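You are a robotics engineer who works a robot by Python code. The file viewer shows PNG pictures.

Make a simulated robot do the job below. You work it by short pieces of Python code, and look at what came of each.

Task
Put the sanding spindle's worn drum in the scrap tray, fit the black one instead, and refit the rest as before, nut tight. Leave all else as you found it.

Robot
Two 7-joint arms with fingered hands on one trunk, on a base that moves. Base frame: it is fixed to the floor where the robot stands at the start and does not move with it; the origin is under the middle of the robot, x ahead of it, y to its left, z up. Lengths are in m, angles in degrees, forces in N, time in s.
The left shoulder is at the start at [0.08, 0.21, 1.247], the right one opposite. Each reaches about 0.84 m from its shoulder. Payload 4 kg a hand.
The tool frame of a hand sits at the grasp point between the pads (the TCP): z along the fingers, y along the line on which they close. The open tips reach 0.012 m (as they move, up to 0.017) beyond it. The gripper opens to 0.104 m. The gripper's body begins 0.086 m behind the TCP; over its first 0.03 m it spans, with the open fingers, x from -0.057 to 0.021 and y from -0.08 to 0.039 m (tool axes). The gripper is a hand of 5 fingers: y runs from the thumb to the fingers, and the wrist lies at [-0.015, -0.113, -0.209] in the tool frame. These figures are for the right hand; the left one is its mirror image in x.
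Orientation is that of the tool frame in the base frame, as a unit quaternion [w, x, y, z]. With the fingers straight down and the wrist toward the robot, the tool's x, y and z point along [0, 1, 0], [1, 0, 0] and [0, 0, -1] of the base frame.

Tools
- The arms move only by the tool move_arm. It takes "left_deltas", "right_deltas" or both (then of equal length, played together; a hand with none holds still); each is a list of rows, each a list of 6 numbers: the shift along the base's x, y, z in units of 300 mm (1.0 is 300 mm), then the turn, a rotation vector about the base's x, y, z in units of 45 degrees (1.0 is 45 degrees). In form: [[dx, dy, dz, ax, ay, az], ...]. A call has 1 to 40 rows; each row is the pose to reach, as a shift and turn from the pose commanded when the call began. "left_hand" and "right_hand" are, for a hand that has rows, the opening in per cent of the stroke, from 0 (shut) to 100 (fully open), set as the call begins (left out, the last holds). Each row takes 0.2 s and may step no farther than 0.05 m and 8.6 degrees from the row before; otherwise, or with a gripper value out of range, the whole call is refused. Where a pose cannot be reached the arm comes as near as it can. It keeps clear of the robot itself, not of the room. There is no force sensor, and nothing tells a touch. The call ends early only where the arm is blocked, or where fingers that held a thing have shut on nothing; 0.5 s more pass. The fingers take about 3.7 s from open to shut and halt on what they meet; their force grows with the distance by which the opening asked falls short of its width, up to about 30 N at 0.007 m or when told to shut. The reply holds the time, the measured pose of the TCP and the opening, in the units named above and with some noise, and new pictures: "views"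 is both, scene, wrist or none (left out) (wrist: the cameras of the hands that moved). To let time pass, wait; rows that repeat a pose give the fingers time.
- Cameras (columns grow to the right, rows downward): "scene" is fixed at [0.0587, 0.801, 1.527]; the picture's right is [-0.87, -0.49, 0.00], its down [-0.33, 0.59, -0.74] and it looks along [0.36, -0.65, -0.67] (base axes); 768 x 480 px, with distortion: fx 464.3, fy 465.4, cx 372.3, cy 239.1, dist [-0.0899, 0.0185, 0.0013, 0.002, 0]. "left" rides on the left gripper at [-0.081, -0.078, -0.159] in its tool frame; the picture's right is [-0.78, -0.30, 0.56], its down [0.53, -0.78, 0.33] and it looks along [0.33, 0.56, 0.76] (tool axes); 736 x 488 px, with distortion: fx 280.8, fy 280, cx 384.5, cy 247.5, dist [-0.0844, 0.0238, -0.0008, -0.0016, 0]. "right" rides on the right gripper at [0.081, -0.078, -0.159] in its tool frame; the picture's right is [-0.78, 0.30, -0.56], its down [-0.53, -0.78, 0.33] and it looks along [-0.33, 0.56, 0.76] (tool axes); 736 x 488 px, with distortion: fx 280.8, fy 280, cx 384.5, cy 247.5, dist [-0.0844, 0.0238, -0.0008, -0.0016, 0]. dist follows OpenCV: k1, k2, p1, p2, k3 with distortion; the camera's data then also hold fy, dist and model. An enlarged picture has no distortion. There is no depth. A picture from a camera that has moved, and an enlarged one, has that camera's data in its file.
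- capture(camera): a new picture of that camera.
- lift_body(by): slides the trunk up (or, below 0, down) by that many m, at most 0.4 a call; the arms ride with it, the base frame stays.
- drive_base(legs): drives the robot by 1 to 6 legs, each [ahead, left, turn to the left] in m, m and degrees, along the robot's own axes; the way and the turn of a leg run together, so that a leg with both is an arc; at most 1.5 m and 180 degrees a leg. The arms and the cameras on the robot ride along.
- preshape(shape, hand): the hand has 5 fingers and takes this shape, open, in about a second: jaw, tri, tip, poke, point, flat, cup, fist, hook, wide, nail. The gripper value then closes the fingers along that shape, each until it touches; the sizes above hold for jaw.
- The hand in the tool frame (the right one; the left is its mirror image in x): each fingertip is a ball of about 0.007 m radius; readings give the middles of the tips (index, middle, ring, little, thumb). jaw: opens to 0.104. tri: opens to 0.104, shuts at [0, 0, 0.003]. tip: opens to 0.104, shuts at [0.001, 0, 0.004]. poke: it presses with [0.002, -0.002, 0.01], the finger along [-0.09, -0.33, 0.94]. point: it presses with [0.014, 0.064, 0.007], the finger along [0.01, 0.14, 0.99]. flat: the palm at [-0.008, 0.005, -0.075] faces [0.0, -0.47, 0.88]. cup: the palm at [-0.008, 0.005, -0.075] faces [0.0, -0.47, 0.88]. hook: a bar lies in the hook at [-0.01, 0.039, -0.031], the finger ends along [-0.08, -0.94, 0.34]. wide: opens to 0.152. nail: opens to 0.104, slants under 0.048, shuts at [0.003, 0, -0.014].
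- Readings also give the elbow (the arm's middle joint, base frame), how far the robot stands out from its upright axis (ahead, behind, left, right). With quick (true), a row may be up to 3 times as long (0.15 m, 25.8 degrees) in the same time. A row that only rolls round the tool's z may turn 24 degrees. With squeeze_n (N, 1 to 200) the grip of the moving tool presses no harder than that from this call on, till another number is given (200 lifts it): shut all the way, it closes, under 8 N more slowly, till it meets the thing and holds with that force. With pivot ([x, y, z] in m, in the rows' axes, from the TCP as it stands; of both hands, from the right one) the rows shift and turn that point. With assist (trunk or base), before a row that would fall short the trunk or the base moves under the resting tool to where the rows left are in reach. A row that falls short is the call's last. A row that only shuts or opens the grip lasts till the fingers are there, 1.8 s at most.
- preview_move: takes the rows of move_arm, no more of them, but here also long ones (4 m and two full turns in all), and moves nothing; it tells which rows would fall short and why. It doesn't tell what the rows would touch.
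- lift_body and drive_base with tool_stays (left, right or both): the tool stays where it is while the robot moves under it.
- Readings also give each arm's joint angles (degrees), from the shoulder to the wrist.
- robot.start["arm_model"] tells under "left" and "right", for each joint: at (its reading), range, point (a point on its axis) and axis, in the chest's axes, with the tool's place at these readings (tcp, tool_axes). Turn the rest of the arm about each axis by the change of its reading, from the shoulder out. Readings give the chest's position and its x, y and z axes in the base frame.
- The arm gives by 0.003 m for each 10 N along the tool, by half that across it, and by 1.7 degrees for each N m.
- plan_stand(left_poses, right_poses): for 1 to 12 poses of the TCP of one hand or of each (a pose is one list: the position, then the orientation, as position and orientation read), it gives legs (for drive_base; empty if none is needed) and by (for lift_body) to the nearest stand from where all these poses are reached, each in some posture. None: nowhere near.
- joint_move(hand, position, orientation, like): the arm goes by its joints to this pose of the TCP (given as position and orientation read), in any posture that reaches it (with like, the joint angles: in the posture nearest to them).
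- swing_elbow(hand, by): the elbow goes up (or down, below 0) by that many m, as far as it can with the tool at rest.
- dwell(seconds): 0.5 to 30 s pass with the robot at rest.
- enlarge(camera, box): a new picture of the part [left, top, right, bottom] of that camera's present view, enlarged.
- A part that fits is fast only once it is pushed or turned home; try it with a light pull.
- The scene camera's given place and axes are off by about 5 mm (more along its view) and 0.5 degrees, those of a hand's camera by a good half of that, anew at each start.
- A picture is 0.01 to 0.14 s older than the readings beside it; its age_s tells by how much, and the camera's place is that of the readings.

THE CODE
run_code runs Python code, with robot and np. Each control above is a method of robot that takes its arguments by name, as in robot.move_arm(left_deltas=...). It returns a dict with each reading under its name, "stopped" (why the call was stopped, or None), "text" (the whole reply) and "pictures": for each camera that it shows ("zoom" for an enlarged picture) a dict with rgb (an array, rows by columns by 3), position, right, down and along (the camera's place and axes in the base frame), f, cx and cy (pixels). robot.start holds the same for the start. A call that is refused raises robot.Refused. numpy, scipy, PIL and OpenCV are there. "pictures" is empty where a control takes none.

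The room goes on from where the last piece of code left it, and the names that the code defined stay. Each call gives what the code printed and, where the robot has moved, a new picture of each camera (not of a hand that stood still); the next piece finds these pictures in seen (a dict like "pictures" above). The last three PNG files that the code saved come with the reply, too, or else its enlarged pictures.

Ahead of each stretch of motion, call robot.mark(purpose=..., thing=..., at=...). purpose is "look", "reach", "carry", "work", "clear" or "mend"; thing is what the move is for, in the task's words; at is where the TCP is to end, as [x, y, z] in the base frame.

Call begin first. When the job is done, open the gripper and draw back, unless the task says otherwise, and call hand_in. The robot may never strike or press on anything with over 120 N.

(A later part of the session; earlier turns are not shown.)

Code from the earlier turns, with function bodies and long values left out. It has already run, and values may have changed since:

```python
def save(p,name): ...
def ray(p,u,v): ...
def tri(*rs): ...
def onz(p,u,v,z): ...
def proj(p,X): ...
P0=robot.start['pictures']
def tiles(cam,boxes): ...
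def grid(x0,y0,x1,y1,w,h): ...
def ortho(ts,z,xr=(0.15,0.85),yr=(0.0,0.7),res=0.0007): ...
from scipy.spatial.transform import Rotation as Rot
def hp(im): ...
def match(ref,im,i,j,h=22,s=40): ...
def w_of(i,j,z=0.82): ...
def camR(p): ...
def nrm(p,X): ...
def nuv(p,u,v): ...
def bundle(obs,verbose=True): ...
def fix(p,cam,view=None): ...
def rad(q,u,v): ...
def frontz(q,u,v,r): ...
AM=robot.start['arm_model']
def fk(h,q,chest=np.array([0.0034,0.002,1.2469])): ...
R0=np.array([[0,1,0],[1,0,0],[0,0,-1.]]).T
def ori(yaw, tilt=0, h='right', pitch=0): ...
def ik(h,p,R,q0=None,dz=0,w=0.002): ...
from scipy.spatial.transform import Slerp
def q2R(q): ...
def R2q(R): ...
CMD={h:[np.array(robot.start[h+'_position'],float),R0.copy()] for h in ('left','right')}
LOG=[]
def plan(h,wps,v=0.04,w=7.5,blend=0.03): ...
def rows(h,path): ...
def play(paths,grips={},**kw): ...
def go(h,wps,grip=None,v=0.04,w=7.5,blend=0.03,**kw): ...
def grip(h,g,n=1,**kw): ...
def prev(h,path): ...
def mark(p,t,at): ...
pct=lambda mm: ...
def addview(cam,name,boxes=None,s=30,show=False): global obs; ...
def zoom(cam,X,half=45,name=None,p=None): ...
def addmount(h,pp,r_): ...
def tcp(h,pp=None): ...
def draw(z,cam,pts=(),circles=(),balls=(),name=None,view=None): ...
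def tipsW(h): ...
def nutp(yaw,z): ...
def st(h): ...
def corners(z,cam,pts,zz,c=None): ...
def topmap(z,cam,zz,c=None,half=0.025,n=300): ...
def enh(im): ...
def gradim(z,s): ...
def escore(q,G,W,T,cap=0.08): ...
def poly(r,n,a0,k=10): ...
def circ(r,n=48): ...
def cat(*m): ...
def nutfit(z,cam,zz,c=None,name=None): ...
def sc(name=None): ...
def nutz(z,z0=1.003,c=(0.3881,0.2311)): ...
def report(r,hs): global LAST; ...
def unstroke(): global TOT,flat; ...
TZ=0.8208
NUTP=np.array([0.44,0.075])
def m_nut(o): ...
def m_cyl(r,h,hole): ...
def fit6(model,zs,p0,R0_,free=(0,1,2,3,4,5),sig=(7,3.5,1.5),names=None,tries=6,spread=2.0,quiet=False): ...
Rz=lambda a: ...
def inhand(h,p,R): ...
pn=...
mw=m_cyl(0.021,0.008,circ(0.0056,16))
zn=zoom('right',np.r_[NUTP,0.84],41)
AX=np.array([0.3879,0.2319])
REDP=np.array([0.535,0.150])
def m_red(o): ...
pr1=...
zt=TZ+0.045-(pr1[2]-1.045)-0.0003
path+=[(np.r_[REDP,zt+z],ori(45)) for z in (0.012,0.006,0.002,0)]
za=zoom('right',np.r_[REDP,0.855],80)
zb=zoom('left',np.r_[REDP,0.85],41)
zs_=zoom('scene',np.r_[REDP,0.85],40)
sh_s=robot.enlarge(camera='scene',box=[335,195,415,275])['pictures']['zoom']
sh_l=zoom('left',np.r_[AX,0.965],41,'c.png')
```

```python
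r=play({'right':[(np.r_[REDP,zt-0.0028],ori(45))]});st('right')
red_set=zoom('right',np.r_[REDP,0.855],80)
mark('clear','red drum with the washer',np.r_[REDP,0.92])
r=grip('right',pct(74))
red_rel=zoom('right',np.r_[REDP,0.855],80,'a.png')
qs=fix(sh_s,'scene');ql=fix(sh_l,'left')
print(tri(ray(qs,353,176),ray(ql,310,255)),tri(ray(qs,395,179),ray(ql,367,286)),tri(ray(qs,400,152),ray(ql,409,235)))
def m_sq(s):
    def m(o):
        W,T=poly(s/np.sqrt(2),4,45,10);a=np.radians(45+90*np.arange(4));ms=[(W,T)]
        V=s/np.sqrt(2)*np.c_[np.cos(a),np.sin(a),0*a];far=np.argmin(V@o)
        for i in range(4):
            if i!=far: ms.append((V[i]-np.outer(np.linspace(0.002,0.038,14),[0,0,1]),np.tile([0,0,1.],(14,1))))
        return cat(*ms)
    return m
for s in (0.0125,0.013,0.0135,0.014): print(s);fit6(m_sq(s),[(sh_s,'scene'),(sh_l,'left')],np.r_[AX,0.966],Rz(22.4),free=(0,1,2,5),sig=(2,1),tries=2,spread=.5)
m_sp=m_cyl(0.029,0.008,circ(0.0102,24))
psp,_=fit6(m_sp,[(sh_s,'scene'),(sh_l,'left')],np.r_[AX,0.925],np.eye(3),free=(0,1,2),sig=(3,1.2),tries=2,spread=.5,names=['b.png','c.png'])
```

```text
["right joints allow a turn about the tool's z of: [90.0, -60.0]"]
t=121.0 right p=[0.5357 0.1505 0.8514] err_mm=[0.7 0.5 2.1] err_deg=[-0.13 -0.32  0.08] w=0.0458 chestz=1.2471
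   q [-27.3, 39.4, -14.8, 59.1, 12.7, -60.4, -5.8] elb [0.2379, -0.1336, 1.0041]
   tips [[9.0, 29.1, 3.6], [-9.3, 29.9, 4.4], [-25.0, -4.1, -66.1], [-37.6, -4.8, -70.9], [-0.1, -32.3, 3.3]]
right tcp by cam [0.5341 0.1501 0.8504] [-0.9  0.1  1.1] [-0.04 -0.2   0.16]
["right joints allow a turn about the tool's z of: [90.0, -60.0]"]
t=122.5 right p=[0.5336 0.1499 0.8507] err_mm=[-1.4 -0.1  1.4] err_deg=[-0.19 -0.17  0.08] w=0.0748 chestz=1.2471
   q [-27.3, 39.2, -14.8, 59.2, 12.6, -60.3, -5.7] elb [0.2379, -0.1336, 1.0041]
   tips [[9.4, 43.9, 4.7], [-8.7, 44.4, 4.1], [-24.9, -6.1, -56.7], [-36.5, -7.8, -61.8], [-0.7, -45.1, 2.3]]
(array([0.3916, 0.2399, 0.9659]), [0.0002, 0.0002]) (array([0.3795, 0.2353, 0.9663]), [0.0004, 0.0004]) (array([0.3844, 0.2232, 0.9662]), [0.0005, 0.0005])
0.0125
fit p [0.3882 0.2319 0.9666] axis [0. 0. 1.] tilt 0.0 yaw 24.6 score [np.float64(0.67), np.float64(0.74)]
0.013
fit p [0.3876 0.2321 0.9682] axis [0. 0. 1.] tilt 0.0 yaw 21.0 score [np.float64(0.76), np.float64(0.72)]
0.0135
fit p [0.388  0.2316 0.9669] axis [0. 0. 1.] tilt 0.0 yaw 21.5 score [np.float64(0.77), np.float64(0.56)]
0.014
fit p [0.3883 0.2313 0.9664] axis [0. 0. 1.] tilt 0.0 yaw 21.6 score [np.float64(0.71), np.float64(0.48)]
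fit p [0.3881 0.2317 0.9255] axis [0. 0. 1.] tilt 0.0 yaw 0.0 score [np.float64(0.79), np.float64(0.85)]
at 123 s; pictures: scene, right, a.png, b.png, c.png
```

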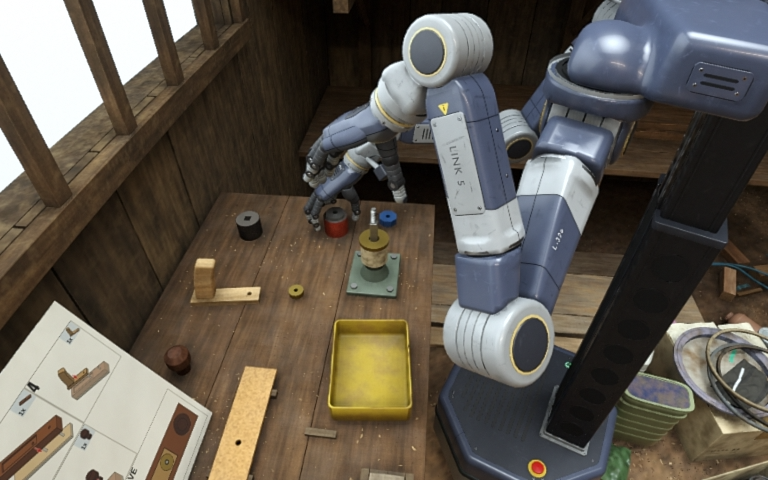

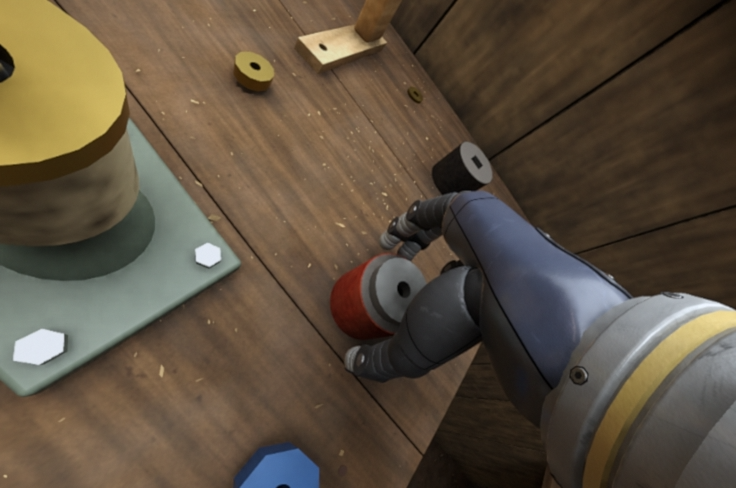

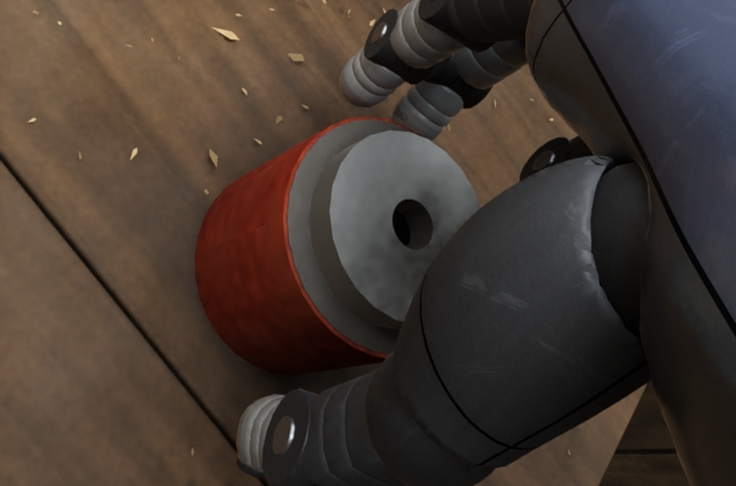

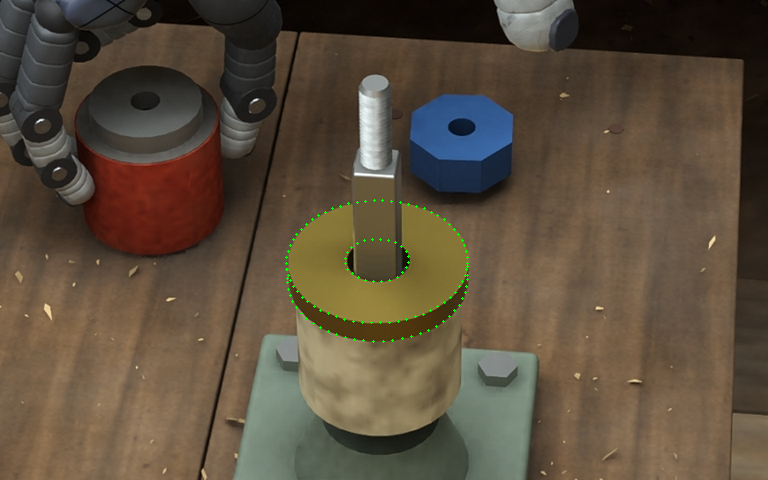

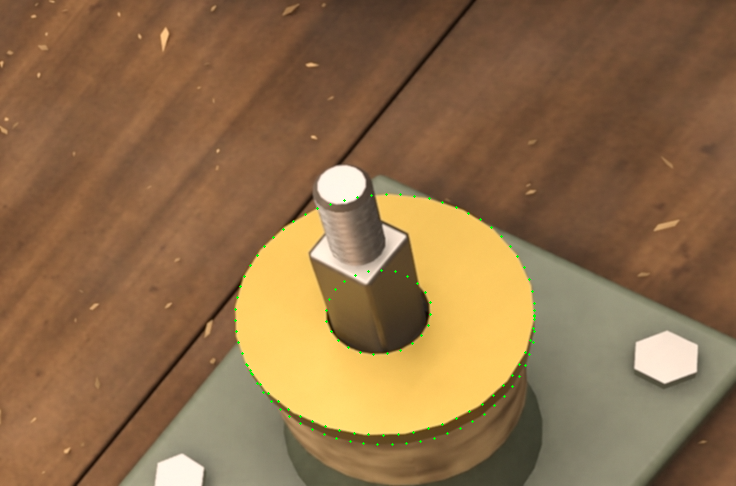

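```python
AX=np.array([0.388,0.2318])
mark('reach','brass spacer',np.r_[AX,0.926])
path=plan('right',[(np.r_[REDP,0.93],None),((0.47,0.186,1.03),None),(np.r_[AX,1.03],None),(np.r_[AX,0.96],None)],v=0.03,blend=0.025)
path=path[:-2]+[(np.r_[AX,z],ori(45)) for z in (0.968,0.953,0.943,0.937,0.934)]
print(np.array([p for p,_ in path]).round(3))
r=play({'right':path});st('right')
za=zoom('right',np.r_[AX,0.95],90);zb=zoom('left',np.r_[AX,0.94],50);zs_=zoom('scene',np.r_[AX,0.96],40)
tw=tipsW('right')
draw(za,'right',balls=tw,name='a.png');draw(zb,'left',balls=tw,name='b.png');_=draw(zs_,'scene',balls=tw,name='c.png')
```

```text
[[0.535 0.15  0.859]
 [0.535 0.15  0.878]
 [0.535 0.15  0.906]
 [0.53  0.153 0.933]
 [0.518 0.16  0.956]
 [0.503 0.168 0.979]
 [0.488 0.176 1.002]
 [0.472 0.185 1.022]
 [0.451 0.197 1.03 ]
 [0.426 0.211 1.03 ]
 [0.402 0.224 1.029]
 [0.389 0.231 1.015]
 [0.388 0.232 0.988]
 [0.388 0.232 0.968]
 [0.388 0.232 0.953]
 [0.388 0.232 0.943]
 [0.388 0.232 0.937]
 [0.388 0.232 0.934]]
["right joints allow a turn about the tool's z of: [110.0, -110.0]"]
t=126.6 right p=[0.3891 0.2314 0.9351] err_mm=[ 1.1 -0.4  1.1] err_deg=[-0.24 -0.27  0.08] w=0.0749 chestz=1.2481
   q [-41.9, 38.0, -21.5, 79.9, 1.9, -80.1, 18.5] elb [0.2118, -0.1008, 1.0001]
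   tips [[9.4, 43.9, 4.7], [-8.7, 44.4, 4.1], [-24.5, -7.3, -56.0], [-36.5, -7.8, -61.8], [-0.7, -45.1, 2.3]]
right tcp by cam [0.3893 0.232  0.9342] [1.3 0.2 0.2] [-0.19 -0.23  0.03]
at 127 s; pictures: scene, right, a.png, b.png, c.png
```

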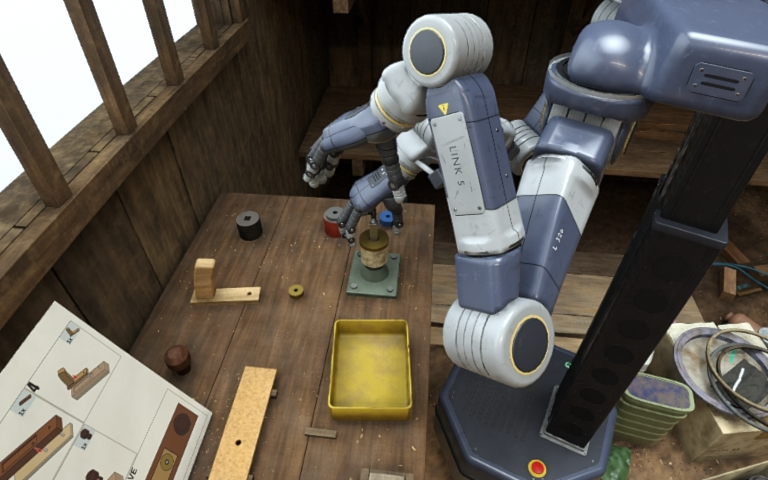

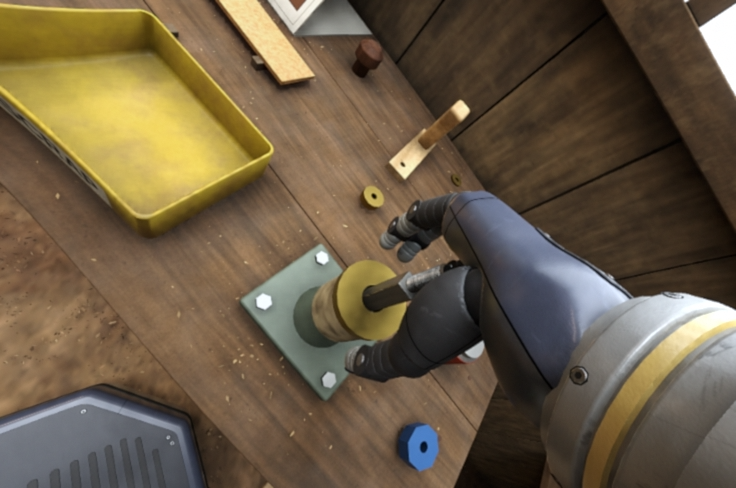

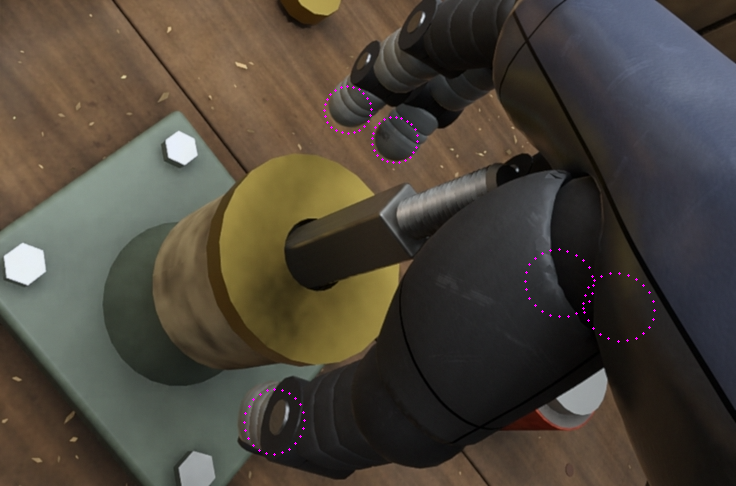

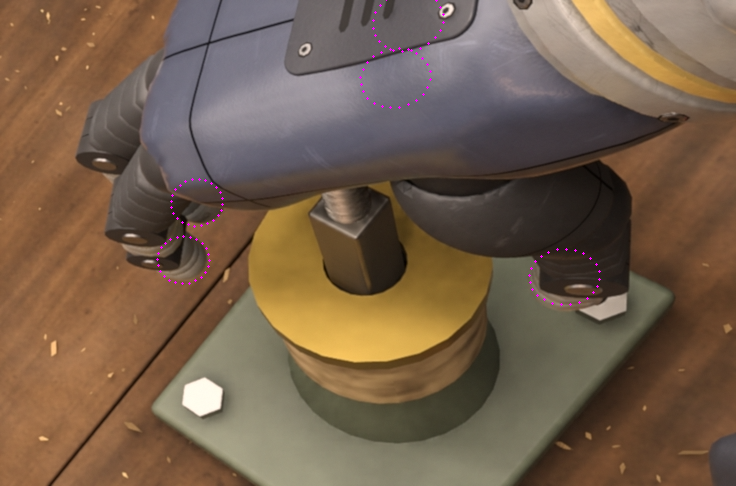

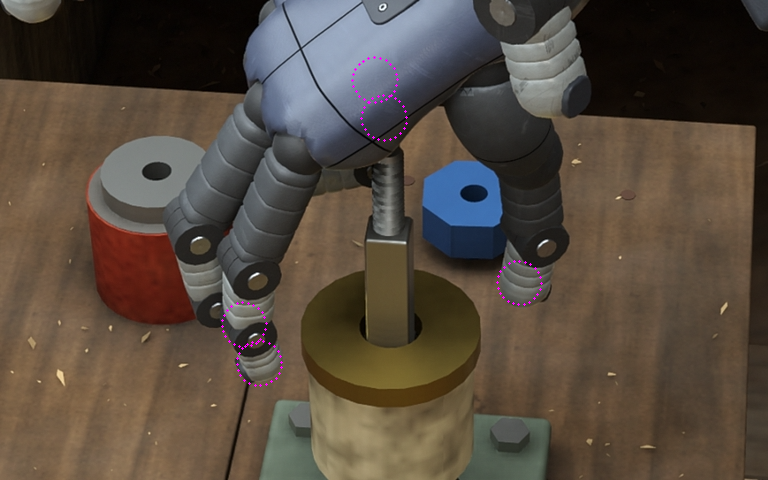

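```python
c=AX+[-0.0005,0]
r=play({'right':[(np.r_[c,z],ori(45)) for z in (0.930,0.9265,0.925)]});st('right')
r=grip('right',pct(42),squeeze_n=9);st('right')
za=zoom('right',np.r_[AX,0.95],90);zb=zoom('left',np.r_[AX,0.94],50);zs_=zoom('scene',np.r_[AX,0.96],40)
tw=[tipsW('right')[i] for i in (0,1,4)];print(np.array(tw).round(4))
draw(za,'right',balls=tw,name='a.png');draw(zb,'left',balls=tw,name='b.png');_=draw(zs_,'scene',balls=tw,name='c.png')
```

```text
["right joints allow a turn about the tool's z of: [110.0, -110.0]"]
t=127.6 right p=[0.3864 0.2324 0.9254] err_mm=[-1.1  0.6  0.4] err_deg=[-0.19 -0.17  0.08] w=0.0749 chestz=1.2481
   q [-41.9, 37.0, -21.7, 79.6, 1.6, -78.8, 18.7] elb [0.2081, -0.1053, 0.997]
   tips [[9.4, 43.9, 4.7], [-8.7, 44.4, 4.1], [-24.5, -7.3, -56.0], [-36.5, -7.8, -61.8], [-0.7, -45.1, 2.3]]
right tcp by cam [0.3869 0.2318 0.9256] [-0.6  0.   0.6] [-0.08 -0.2   0.1 ]
["right joints allow a turn about the tool's z of: [110.0, -110.0]"]
t=128.9 right p=[0.3869 0.2328 0.9259] err_mm=[-0.6  1.   0.9] err_deg=[-0.13 -0.32  0.08] w=0.0476 chestz=1.2481
   q [-42.0, 37.1, -21.6, 79.5, 1.6, -78.8, 18.7] elb [0.2088, -0.1059, 0.9991]
   tips [[9.5, 30.3, 4.4], [-7.5, 31.0, 3.9], [-24.7, -7.3, -59.7], [-35.5, -7.8, -65.5], [-0.2, -33.0, 3.0]]
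right tcp by cam [0.3874 0.2323 0.9261] [-0.1  0.5  1.1] [-0.06 -0.23  0.09]
[[0.4021 0.2604 0.9217]
 [0.4146 0.2489 0.9223]
 [0.3642 0.2088 0.923 ]]
at 129 s; pictures: scene, right, a.png, b.png, c.png
```

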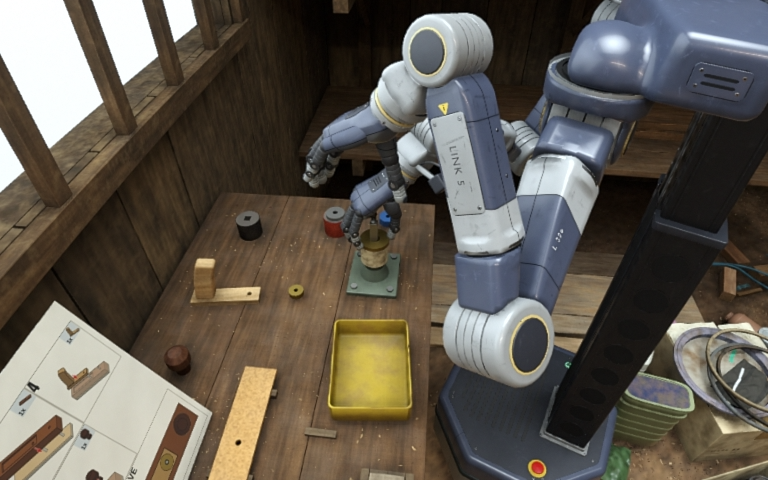

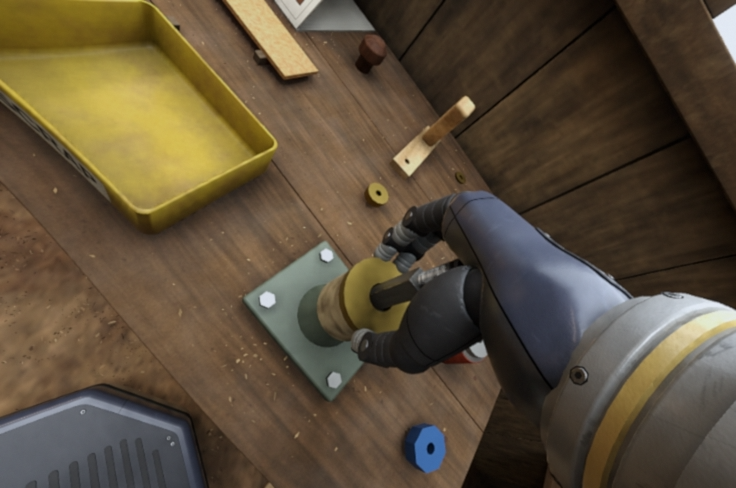

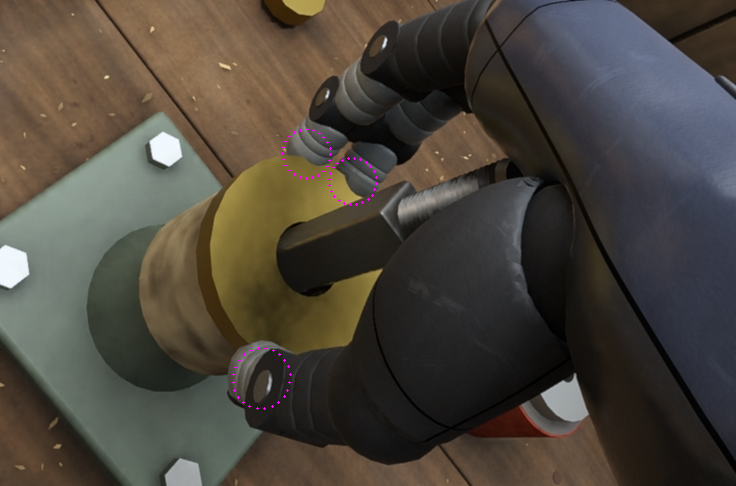

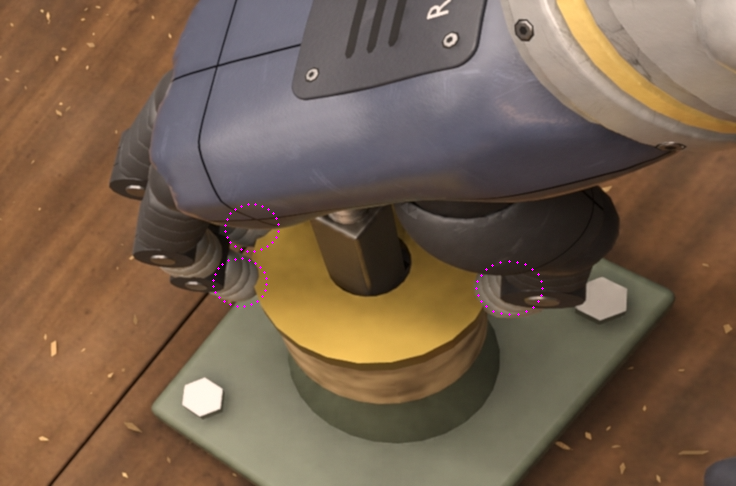

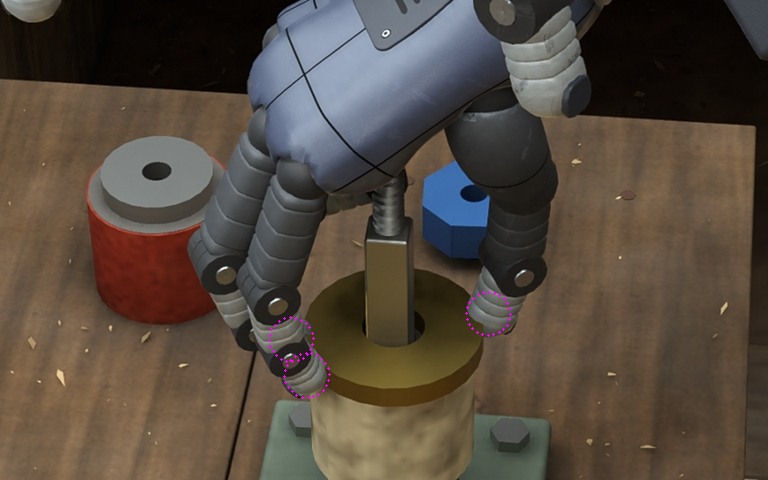

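```python
sp_grip=za
mark('carry','brass spacer',[0.45,0.04,1.02])
r=go('right',[(np.r_[AX,1.022],None)],v=0.008);st('right')
za=zoom('right',np.r_[AX,1.02],70);zb=zoom('left',np.r_[AX,1.0],60);zs_=zoom('scene',np.r_[AX,0.98],45)
psp,Rsp=fit6(m_sp,[(za,'right'),(zb,'left'),(zs_,'scene')],np.r_[AX,1.022],np.eye(3),free=(0,1,2,3,4),tries=3,sig=(4,2,1.2),spread=1,names=['a.png','b.png','c.png'])
sp_h=inhand('right',psp,Rsp);print(sp_h[0])
# tray rim corners from the first maps
for (a,b) in (((668,492),(668,422)),((830,582),(836,520)),((952,363),(961,291)),((783,273),(790,199))):
    rs=[]
    for k,(i,j) in (('scene',a),('left',b)):
        u,v=proj(P0[k],w_of(i,j))[0];rs.append(ray(fix(P0[k],k),u,v))
    print(tri(*rs))
for yaw in (-30,-15,0,20,40):
    q=None
    for nm,pp in (('above',np.r_[AX,1.05]),('drum',np.r_[AX,0.905]),('tray',np.array([0.285,0.435,0.858])),('black',np.array([0.704,0.251,0.853]))):
        q,e,el=ik('left',pp,ori(yaw,28,'left'),q);print(yaw,nm,q.round(0),round(e,3),el.round(2))
```

```text
["right joints allow a turn about the tool's z of: [80.0, -120.0]"]
t=132.2 right p=[0.387  0.231  1.0215] err_mm=[-1.  -0.8 -0.5] err_deg=[-0.13 -0.32  0.08] w=0.0472 chestz=1.2481
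   q [-43.1, 47.7, -19.7, 83.7, 4.5, -93.2, 18.0] elb [0.2362, -0.0734, 1.0304]
   tips [[9.5, 30.3, 4.4], [-9.3, 30.1, 3.9], [-25.3, -5.5, -64.4], [-37.2, -5.3, -69.8], [-0.2, -33.0, 3.0]]
right tcp by cam [0.3859 0.2307 1.021 ] [-2.1 -1.1 -1. ] [-0.12 -0.22  0.09]
fit p [0.3864 0.2298 1.0208] axis [-0.001  0.017  1.   ] tilt 1.0 yaw 0.0 score [np.float64(0.63), np.float64(0.69), np.float64(0.8)]
[-0.00025217 -0.00251088  0.00117777]
(array([0.3726, 0.3954, 0.8664]), [0.0001, 0.0001])
(array([0.2669, 0.3345, 0.8625]), [0.0005, 0.0005])
(array([0.1871, 0.4794, 0.8652]), [0.0006, 0.0006])
(array([0.2969, 0.5377, 0.8655]), [0.0006, 0.0006])
-30 above [-98. -56. 113. 108.  94. -87.  -1.] 0.0 [0.1  0.45 1.07]
-30 drum [-87. -39.  94.  99.  80. -78. -21.] 0.0 [0.05 0.4  1.02]
-30 tray [-73. -49. 100.  72.  92. -93. -59.] 0.0 [-0.    0.42  1.05]
-30 black [-107.  -49.   90.   74.   98.  -31.  -35.] 1.668 [0.13 0.43 1.05]
-15 above [-92. -51. 112. 117.  84. -84.  13.] 0.0 [0.07 0.44 1.06]
-15 drum [-75. -32.  88. 108.  68. -75. -10.] 0.0 [0.02 0.36 0.99]
-15 tray [-63. -44.  99.  79.  89. -87. -48.] 0.0 [-0.03  0.38  1.03]
-15 black [-107.  -47.   90.   75.   88.  -26.  -18.] 1.475 [0.13 0.42 1.04]
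0 above [-88. -48. 109. 126.  71. -82.  29.] 0.0 [0.05 0.43 1.04]
0 drum [-56. -22.  75. 115.  53. -74.  -1.] 0.0 [-0.    0.3   0.97]
0 tray [-52. -39.  95.  87.  83. -81. -38.] 0.0 [-0.05  0.35  1.01]
0 black [-107.  -44.   90.   76.   72.  -21.    5.] 1.319 [0.12 0.42 1.03]
20 above [-86. -45. 104. 136.  51. -85.  53.] 0.0 [0.05 0.42 1.03]
20 drum [-32. -23.  47. 124.  33. -64.  21.] 0.0 [-0.04  0.27  0.98]
20 tray [-34. -32.  87.  98.  72. -74. -24.] 0.0 [-0.06  0.28  0.99]
20 black [ -9.  52.  59.  46.  -6. -52. -15.] 0.0 [0.31 0.16 1.05]
40 above [-95. -47.  97. 143.  29. -95.  83.] 0.0 [0.08 0.43 1.04]
40 drum [-39. -29.  36. 128.   2. -61.  62.] 0.0 [-0.05  0.3   0.99]
40 tray [ -9. -25.  68. 108.  57. -67. -10.] 0.0 [-0.05  0.21  0.98]
40 black [ -1.  39.  16.  54.  -7. -47.  37.] 0.0 [0.25 0.2  1.  ]
at 132 s; pictures: scene, right, a.png, b.png, c.png
```

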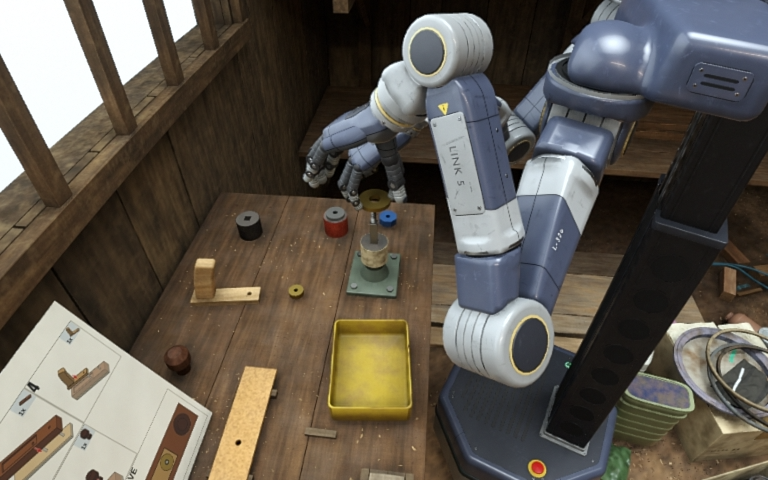

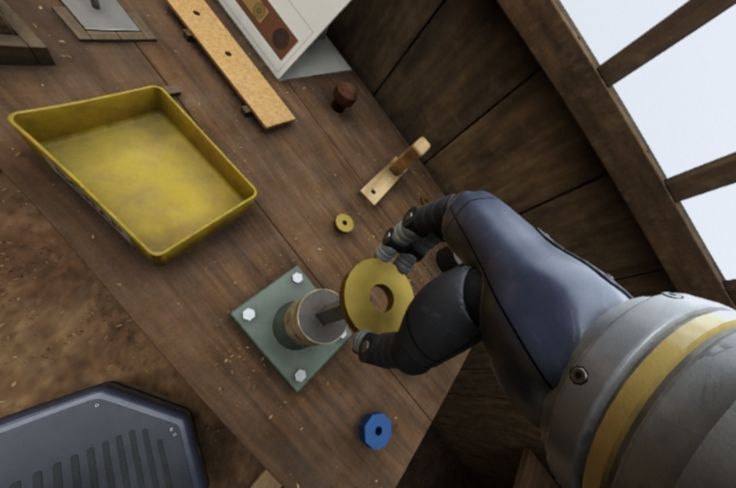

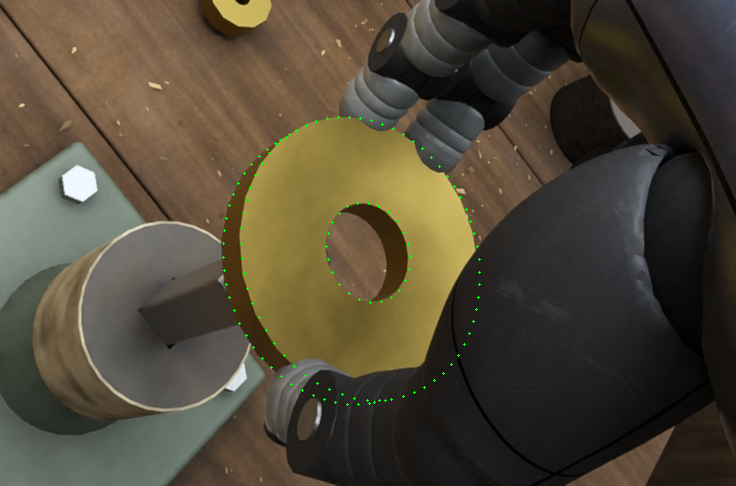

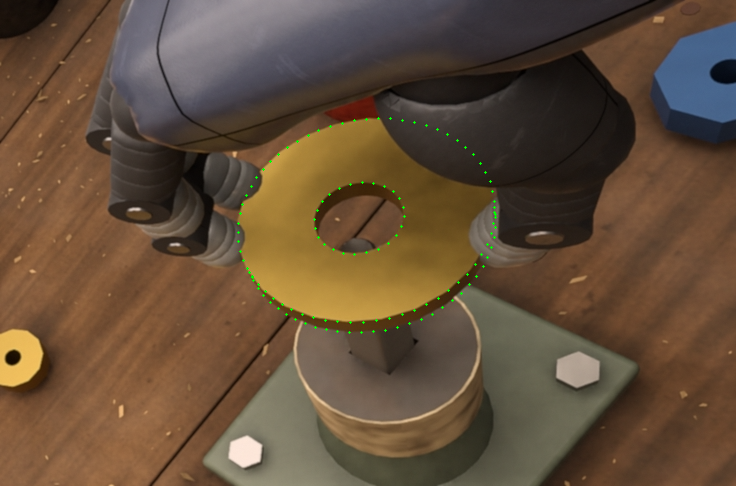

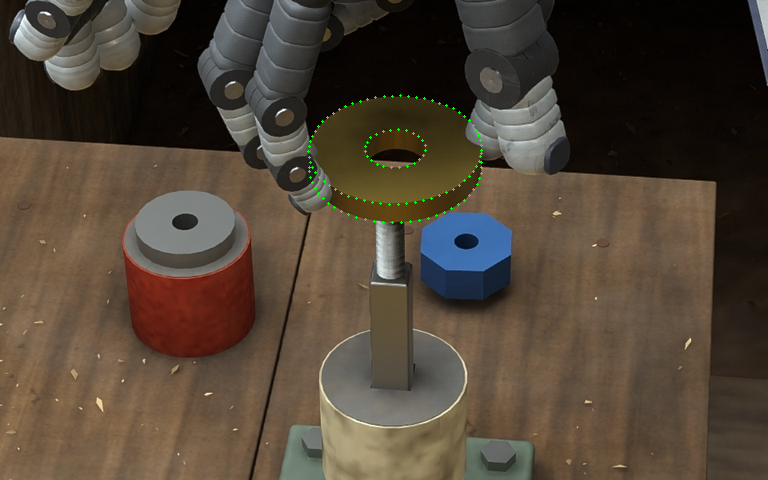

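```python
TRAY=np.array([0.2809,0.4368]);BLK=np.array([0.7042,0.2510])
def lp(xy,z,yaw,tilt=28):
    R=ori(yaw,tilt,'left');return np.r_[xy,z]-R@np.array([0,0,0.0035]),R   # z = height of the tips
for yaw in (0,20,28):
    g=lp(AX,0.902,yaw);print('yaw',yaw)
    prev('left',[(g[0]-0.12*g[1][:,2],g[1]),g,lp(AX,1.045,yaw),lp(TRAY,1.0,yaw),lp(TRAY,0.855,yaw),lp(TRAY,0.97,yaw),lp((0.5,0.36),1.02,yaw),lp(BLK,0.95,yaw),lp(BLK,0.852,yaw)])
```

```text
yaw 0
left hand would fall short: row 8, 9 (row 8: joint 1, 2 at its end (1 is at the shoulder); short by 0.19 m and 0.0 degrees; another posture of the arm reaches the last pose; with assist the robot looks for a place from which the rows are in reach)
left fingertips at the last pose, as now bent (base frame): [[0.762, 0.244, 0.857], [0.763, 0.259, 0.848], [0.764, 0.276, 0.843], [0.761, 0.298, 0.853], [0.645, 0.25, 0.855]]
yaw 20
every row is in reach
left fingertips at the last pose, as now bent (base frame): [[0.76, 0.264, 0.857], [0.756, 0.278, 0.848], [0.751, 0.295, 0.843], [0.741, 0.314, 0.853], [0.648, 0.23, 0.855]]
yaw 28
left hand would fall short: row 9 (row 9: the arm would meet the other arm; short by 0.101 m and 0.0 degrees; another posture of the arm reaches the last pose; with assist the robot looks for a place from which the rows are in reach)
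left fingertips at the last pose, as now bent (base frame): [[0.758, 0.272, 0.857], [0.752, 0.286, 0.848], [0.745, 0.301, 0.843], [0.731, 0.319, 0.853], [0.652, 0.222, 0.855]]
at 132 s; pictures: scene
```

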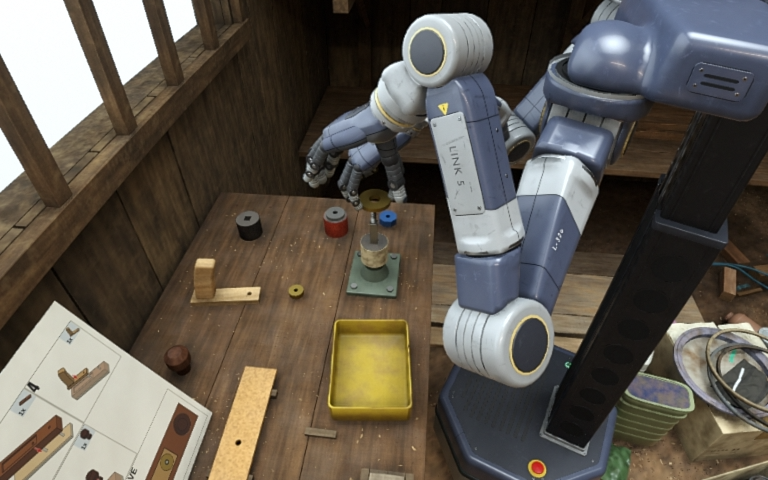

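```python
def jac(h,q,ch):
    p,R,_=fk(h,q,ch);J=np.zeros((6,7))
    for i in range(7):
        d=q.copy();d[i]+=0.01;a,B,_=fk(h,d,ch);J[:3,i]=(a-p)/np.radians(0.01);J[3:,i]=Rot.from_matrix(B@R.T).as_rotvec()/np.radians(0.01)
    return p,R,J
def sim(h,q,path,dz=0,Wt=np.ones(7),sub=3):
    q=np.array(q,float);ch=np.array([0.0034,0.002,1.2469+dz]);lo,hi=np.array(AM[h]['range']).T;out=[]
    for pt,Rt in path:
        for k in range(sub+1):
            p,R,J=jac(h,q,ch);e=np.r_[pt-p,Rot.from_matrix(Rt@R.T).as_rotvec()]/max(1,sub-k);w=Wt.copy()
            for _ in range(3):
                dq=np.degrees(w*(J.T@np.linalg.solve((J*w)@J.T+1e-5*np.eye(6),e)))
                bad=((q+dq<lo+1)&(dq<0))|((q+dq>hi-1)&(dq>0))
                if not bad.any():break
                w[bad]=1e-4
            q=q+dq
        p,R,pts=fk(h,q,ch);out.append((q.copy(),pts[3],pts[5],np.linalg.norm(p-pt)))
    return out
def densify(start,wps,n=8):
    out=[];a=start
    for b in wps:
        sl=Slerp([0,1],Rot.from_matrix(np.array([a[1],b[1]])))
        out+=[(a[0]+(np.array(b[0])-a[0])*t,sl(t).as_matrix()) for t in np.arange(1,n+1)/n];a=(np.array(b[0]),b[1])
    return out
o=sim('right',AM['right']['at'],densify((np.array([0.557,0.033,1.157]),R0),[nutp(45,1.033),nutp(45,0.998),nutp(78,.998),nutp(108,.998),nutp(135,.998)]))
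for k,i in zip(range(7,40,8),(0,1,3,4,5)): print(o[k][0].round(0),LOG[i][0]['right_joint angles'])
def segd(a,b,p):
    t=np.clip((p-a)@(b-a)/((b-a)@(b-a)),0,1);return np.linalg.norm(a+t*(b-a)-p)
STUD=np.r_[AX,0.9983]
for dz in (0,0.05,0.08):
  for yaw in (10,20):
    g=lp(AX,0.902,yaw)
    wps=[(g[0]-0.12*g[1][:,2],g[1]),g,lp(AX,1.045,yaw),lp(TRAY,1.0,yaw),lp(TRAY,0.855,yaw),lp(TRAY,0.97,yaw),lp((0.5,0.36),1.02,yaw),lp(BLK,0.95,yaw),lp(BLK,0.852,yaw),lp(BLK,1.0,yaw),lp(AX,1.045,yaw),g]
    o=sim('left',AM['left']['at'],densify((CMD['left'][0]+[0,0,dz],R0),wps),dz)
    print('dz',dz,'yaw',yaw,'min clearance',min(segd(x[1],x[2],STUD) for x in o).round(3))
    for k in (1,2,4,6,8,10,11): x=o[8*k+7];print('  ',k,x[0].round(0),x[1].round(2),x[2].round(2),round(x[3],3))
```

```text
[-50.  48.  -9.  83.  -1. -95.  13.] [-50.0, 48.0, -9.7, 84.1, -1.3, -95.6, 13.3]
[-50.  44. -10.  82.  -2. -90.  13.] [-49.3, 43.7, -10.1, 83.4, -1.7, -90.6, 13.3]
[-43.  47.  -8.  77.  22. -89. -22.] [-42.5, 46.8, -8.7, 77.6, 21.9, -89.6, -20.2]
[-39.  54.  -8.  62.  39. -95. -52.] [-39.0, 54.5, -8.8, 62.8, 39.6, -95.8, -50.7]
[ -40.   65.  -10.   42.   47. -102.  -79.] [-39.2, 65.7, -11.0, 41.6, 48.2, -102.7, -78.3]
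dz 0 yaw 10 min clearance 0.16
   1 [-82.  17. 125. 120.  28. -91. -21.] [0.08 0.11 0.96] [0.26 0.32 1.08] 0.0
   2 [-97. -30. 123. 131.  54. -97.  31.] [0.08 0.35 0.98] [0.26 0.32 1.23] 0.0
   4 [-60. -16. 128.  92.  58. -98. -39.] [0.03 0.26 0.96] [0.15 0.53 1.04] 0.0
   6 [-106.  -46.  131.   94.   63.  -82.   13.] [0.12 0.41 1.03] [0.37 0.45 1.2 ] 0.0
   8 [-143.  -65.   93.   39.   95.  -31.    9.] [0.29 0.39 1.12] [0.57 0.34 1.03] 0.002
   10 [-88. -41. 110. 131.  60. -87.  37.] [0.06 0.4  1.02] [0.26 0.32 1.23] 0.0
   11 [-50. -28.  64. 120.  46. -64.  14.] [-0.03  0.31  0.99] [0.26 0.32 1.08] 0.0
dz 0 yaw 20 min clearance 0.146
   1 [-85.  26. 129. 124.  20. -85. -20.] [0.08 0.07 0.98] [0.24 0.3  1.08] 0.0
   2 [-95. -29. 117. 136.  45. -96.  42.] [0.07 0.35 0.98] [0.24 0.3  1.23] 0.0
   4 [-50. -10. 123.  97.  53. -94. -35.] [0.04 0.23 0.95] [0.14 0.5  1.04] 0.0
   6 [-103.  -45.  126.  100.   56.  -79.   25.] [0.11 0.41 1.03] [0.35 0.43 1.2 ] 0.0
   8 [-141.  -63.   92.   47.   70.  -28.   40.] [0.28 0.39 1.11] [0.56 0.32 1.03] 0.002
   10 [-85. -45. 103. 136.  51. -84.  53.] [0.04 0.42 1.03] [0.24 0.3  1.23] 0.0
   11 [-54. -37.  57. 124.  34. -55.  38.] [-0.05  0.35  1.02] [0.24 0.3  1.08] 0.0
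dz 0.05 yaw 10 min clearance 0.164
   1 [-80.  23. 130. 113.  26. -85. -33.] [0.09 0.08 1.03] [0.26 0.32 1.08] 0.0
   2 [-83. -17. 109. 129.  45. -93.  17.] [0.05 0.29 1.01] [0.26 0.32 1.23] 0.0
   4 [-53. -16. 119.  84.  59. -90. -46.] [0.02 0.26 1.01] [0.15 0.53 1.04] 0.0
   6 [-102.  -42.  124.   92.   62.  -75.    8.] [0.1  0.4  1.07] [0.37 0.45 1.2 ] 0.0
   8 [-147.  -61.   88.   28.  109.  -26.   -3.] [0.29 0.37 1.15] [0.56 0.35 1.03] 0.026
   10 [-75. -47.  87. 129.  57. -68.  37.] [0.   0.42 1.1 ] [0.26 0.32 1.23] 0.0
   11 [-59. -41.  57. 113.  47. -44.  22.] [-0.04  0.38  1.08] [0.26 0.32 1.08] 0.0
dz 0.05 yaw 20 min clearance 0.085
   1 [-82.  31. 134. 116.  21. -78. -32.] [0.09 0.04 1.05] [0.24 0.3  1.08] 0.0
   2 [ -51.   13.   85.  134.   21. -103.    3.] [0.11 0.15 1.  ] [0.24 0.3  1.23] 0.0
   4 [ 76.   4.   3.  90.  45. -94. -47.] [0.08 0.21 1.  ] [0.14 0.5  1.04] 0.0
   6 [ 48.  26. -13.  98.  37. -88.   5.] [0.15 0.3  1.02] [0.35 0.43 1.2 ] 0.0
   8 [ 19.  44. -18.  36.  36. -38.   8.] [0.26 0.28 1.07] [0.56 0.32 1.03] 0.0
   10 [ 44.   2. -15. 134.  28. -97.  15.] [0.07 0.21 1.  ] [0.24 0.3  1.23] 0.0
   11 [ 45. -18. -12. 116.  30. -67.  -8.] [-0.    0.14  1.02] [0.24 0.3  1.08] 0.0
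dz 0.08 yaw 10 min clearance 0.161
   1 [-78.  25. 132. 108.  26. -82. -40.] [0.09 0.07 1.06] [0.26 0.32 1.08] 0.0
   2 [-66.  -4.  97. 127.  38. -94.   4.] [0.06 0.22 1.03] [0.26 0.32 1.23] 0.0
   4 [-50. -17. 112.  79.  61. -85. -49.] [0.02 0.26 1.04] [0.15 0.53 1.04] 0.0
   6 [-99. -40. 119.  90.  62. -71.   5.] [0.09 0.4  1.09] [0.37 0.45 1.2 ] 0.0
   8 [-151.  -59.   98.   21.  110.  -25.  -14.] [0.29 0.35 1.17] [0.57 0.36 1.05] 0.038
   10 [-73. -55.  76. 127.  55. -55.  40.] [-0.01  0.44  1.16] [0.26 0.32 1.23] 0.0
   11 [-65. -47.  53. 108.  46. -33.  28.] [-0.03  0.41  1.13] [0.26 0.32 1.08] 0.0
dz 0.08 yaw 20 min clearance 0.13
   1 [-79.  33. 136. 111.  22. -75. -38.] [0.1  0.03 1.08] [0.24 0.3  1.08] 0.0
   2 [-67.  23. 107. 131.  16. -98. -11.] [0.11 0.09 1.05] [0.24 0.3  1.23] 0.0
   4 [-40.  -8. 113.  84.  52. -84. -47.] [0.04 0.22 1.03] [0.14 0.5  1.04] 0.0
   6 [-97. -36. 118.  96.  52. -69.  17.] [0.08 0.38 1.08] [0.35 0.43 1.2 ] 0.0
   8 [-148.  -55.   97.   33.   80.  -21.   21.] [0.28 0.36 1.16] [0.55 0.32 1.04] 0.008
   10 [-73. -56.  70. 131.  40. -55.  59.] [-0.01  0.45  1.17] [0.24 0.3  1.23] 0.0
   11 [-63. -47.  47. 111.  23. -33.  55.] [-0.03  0.41  1.13] [0.24 0.3  1.08] 0.0
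at 132 s; pictures: none, as the robot has not moved
```

```python
YL=20
g=lp(AX,0.902,YL);WAIT=(np.array([0.45,0.04,1.022]),ori(70))
pr_=plan('right',[WAIT],v=0.03)
pl=[tuple(CMD['left'])]*4+plan('left',[(g[0]-0.13*g[1][:,2],g[1]),(g[0]-0.05*g[1][:,2],g[1])],v=0.03,w=6)
pr_+= [pr_[-1]]*(len(pl)-len(pr_))
print(robot.preview_move(left_deltas=rows('left',pl),right_deltas=rows('right',pr_))['text'])
mark('reach','worn drum',g[0])
r=robot.preshape(shape='tri',hand='left')
r=play({'left':pl,'right':pr_},{'left':pct(76)});st('left');st('right')
```

```text
every row is in reach
left fingertips at the last pose, as now bent (base frame): [[0.436, 0.267, 0.951], [0.432, 0.281, 0.942], [0.427, 0.298, 0.938], [0.417, 0.317, 0.947], [0.324, 0.233, 0.949]]
right fingertips at the last pose, as now bent (base frame): [[0.452, 0.072, 1.018], [0.468, 0.065, 1.018], [0.471, 0.027, 1.087], [0.483, 0.023, 1.092], [0.438, 0.009, 1.019]]
["left joints allow a turn about the tool's z of: [150.0, -240.0]", "right joints allow a turn about the tool's z of: [220.0, -150.0]"]
t=137.3 left p=[0.38   0.2533 0.9507] err_mm=[ 0.6 -2.1  1.5] err_deg=[-0.17  0.12 -0.24] w=0.078 chestz=1.2474
   q [-40.3, -20.0, 65.3, 129.2, 38.9, -77.2, 18.8] elb [-0.016, 0.269, 0.9674]
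   tips [[-8.2, 45.0, 4.5], [8.3, 44.6, 4.5], [24.7, -6.3, -55.1], [35.3, -8.1, -62.1], [0.1, -46.1, 2.8]]
t=137.3 right p=[0.4482 0.0404 1.0217] err_mm=[-1.8  0.4 -0.3] err_deg=[0.   0.   0.08] w=0.0472 chestz=1.2474
   q [-14.7, 39.5, -9.6, 96.8, 33.2, -104.6, -28.7] elb [0.2511, -0.1669, 1.0006]
   tips [[9.5, 30.3, 4.4], [-9.3, 30.1, 3.9], [-25.3, -5.5, -64.4], [-37.2, -5.3, -69.8], [-0.2, -33.0, 3.0]]
left tcp by cam [0.3781 0.2528 0.9505] [-1.3 -2.6  1.2] [-0.08 -0.02 -0.19]
right tcp by cam [0.4475 0.0394 1.0213] [-2.5 -0.6 -0.7] [ 0.18 -0.06  0.04]
at 137 s; pictures: scene, right, left
```

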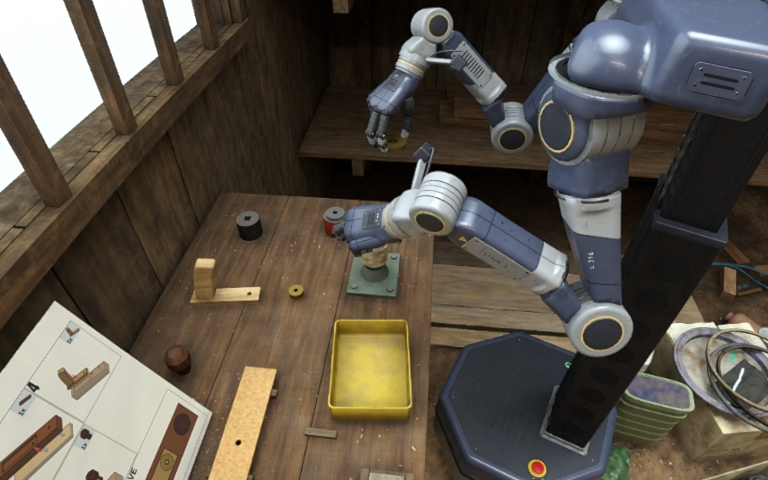

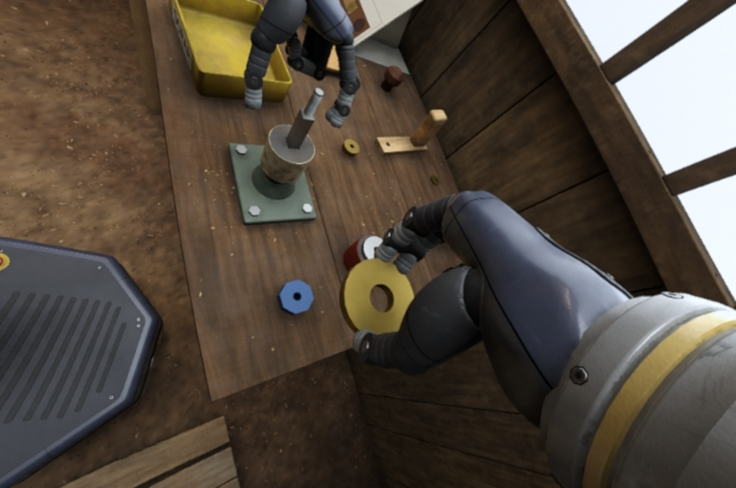

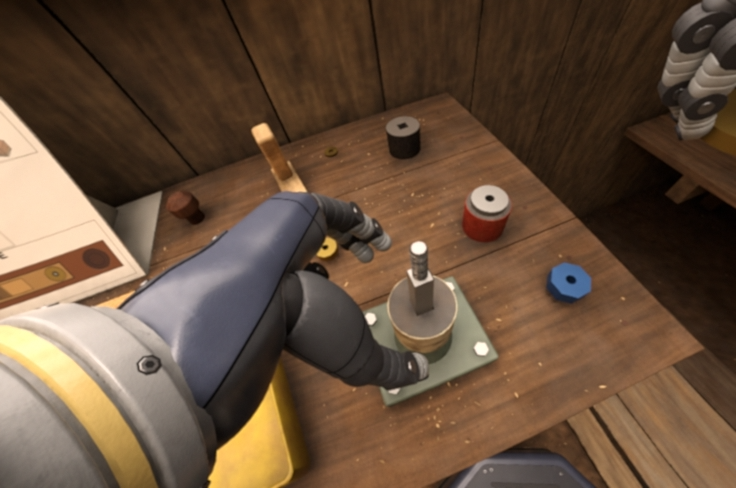

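```python
m_dr=m_cyl(0.027,0.0455,poly(0.0103,4,45,10))
zl=zoom('left',np.r_[AX,0.93],70);zr=zoom('right',np.r_[AX,0.94],60)
print('left alone');fit6(m_dr,[(zl,'left')],np.r_[AX,0.9175],Rz(22.4),free=(0,1),tries=2,sig=(4,2,1.2),spread=1)
print('right alone');fit6(m_dr,[(zr,'right')],np.r_[AX,0.9175],Rz(22.4),free=(0,1),tries=2,sig=(4,2,1.2),spread=1)
g=lp(AX,0.901,YL)
r=go('left',[g],v=0.015);st('left')
r=grip('left',pct(38),squeeze_n=12);st('left')
zl=zoom('left',np.r_[AX,0.93],90,'a.png');zr=zoom('right',np.r_[AX,0.94],60,'b.png')
print(np.array(tipsW('left')).round(4))
```

```text
left alone
fit p [0.3881 0.2323 0.9175] axis [0. 0. 1.] tilt 0.0 yaw 22.4 score [np.float64(0.69)]
right alone
fit p [0.3871 0.2326 0.9175] axis [0. 0. 1.] tilt 0.0 yaw 22.4 score [np.float64(0.75)]
["left joints allow a turn about the tool's z of: [140.0, -70.0]"]
t=138.7 left p=[0.3865 0.2321 0.9061] err_mm=[-0.9 -1.2  2. ] err_deg=[-0.17  0.12 -0.24] w=0.078 chestz=1.2474
   q [-36.5, -25.0, 50.4, 124.4, 33.5, -63.5, 23.0] elb [-0.0396, 0.2771, 0.9798]
   tips [[-8.2, 45.0, 4.5], [8.3, 44.6, 4.5], [24.7, -6.3, -55.1], [35.3, -8.1, -62.1], [0.1, -46.1, 2.8]]
left tcp by cam [0.3859 0.2337 0.906 ] [-1.6  0.4  1.9] [-0.1   0.03 -0.23]
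["left joints allow a turn about the tool's z of: [140.0, -70.0]"]
t=140.2 left p=[0.3878 0.2332 0.9066] err_mm=[ 0.4 -0.1  2.5] err_deg=[-0.16 -0.06 -0.26] w=0.0458 chestz=1.2475
   q [-36.5, -25.0, 50.4, 124.4, 33.5, -63.5, 22.9] elb [-0.0396, 0.2771, 0.9798]
   tips [[-8.0, 29.5, 3.8], [8.9, 30.0, 3.8], [24.4, -6.7, -61.1], [35.6, -6.9, -66.7], [0.1, -32.0, 3.4]]
left tcp by cam [0.3865 0.2342 0.9062] [-0.9  0.8  2.1] [-0.09 -0.02 -0.22]
[[0.4173 0.2358 0.9066]
 [0.4127 0.25   0.8986]
 [0.3632 0.2792 0.9486]
 [0.3588 0.2909 0.9483]
 [0.3569 0.2219 0.9031]]
at 140 s; pictures: scene, left, a.png, b.png
```

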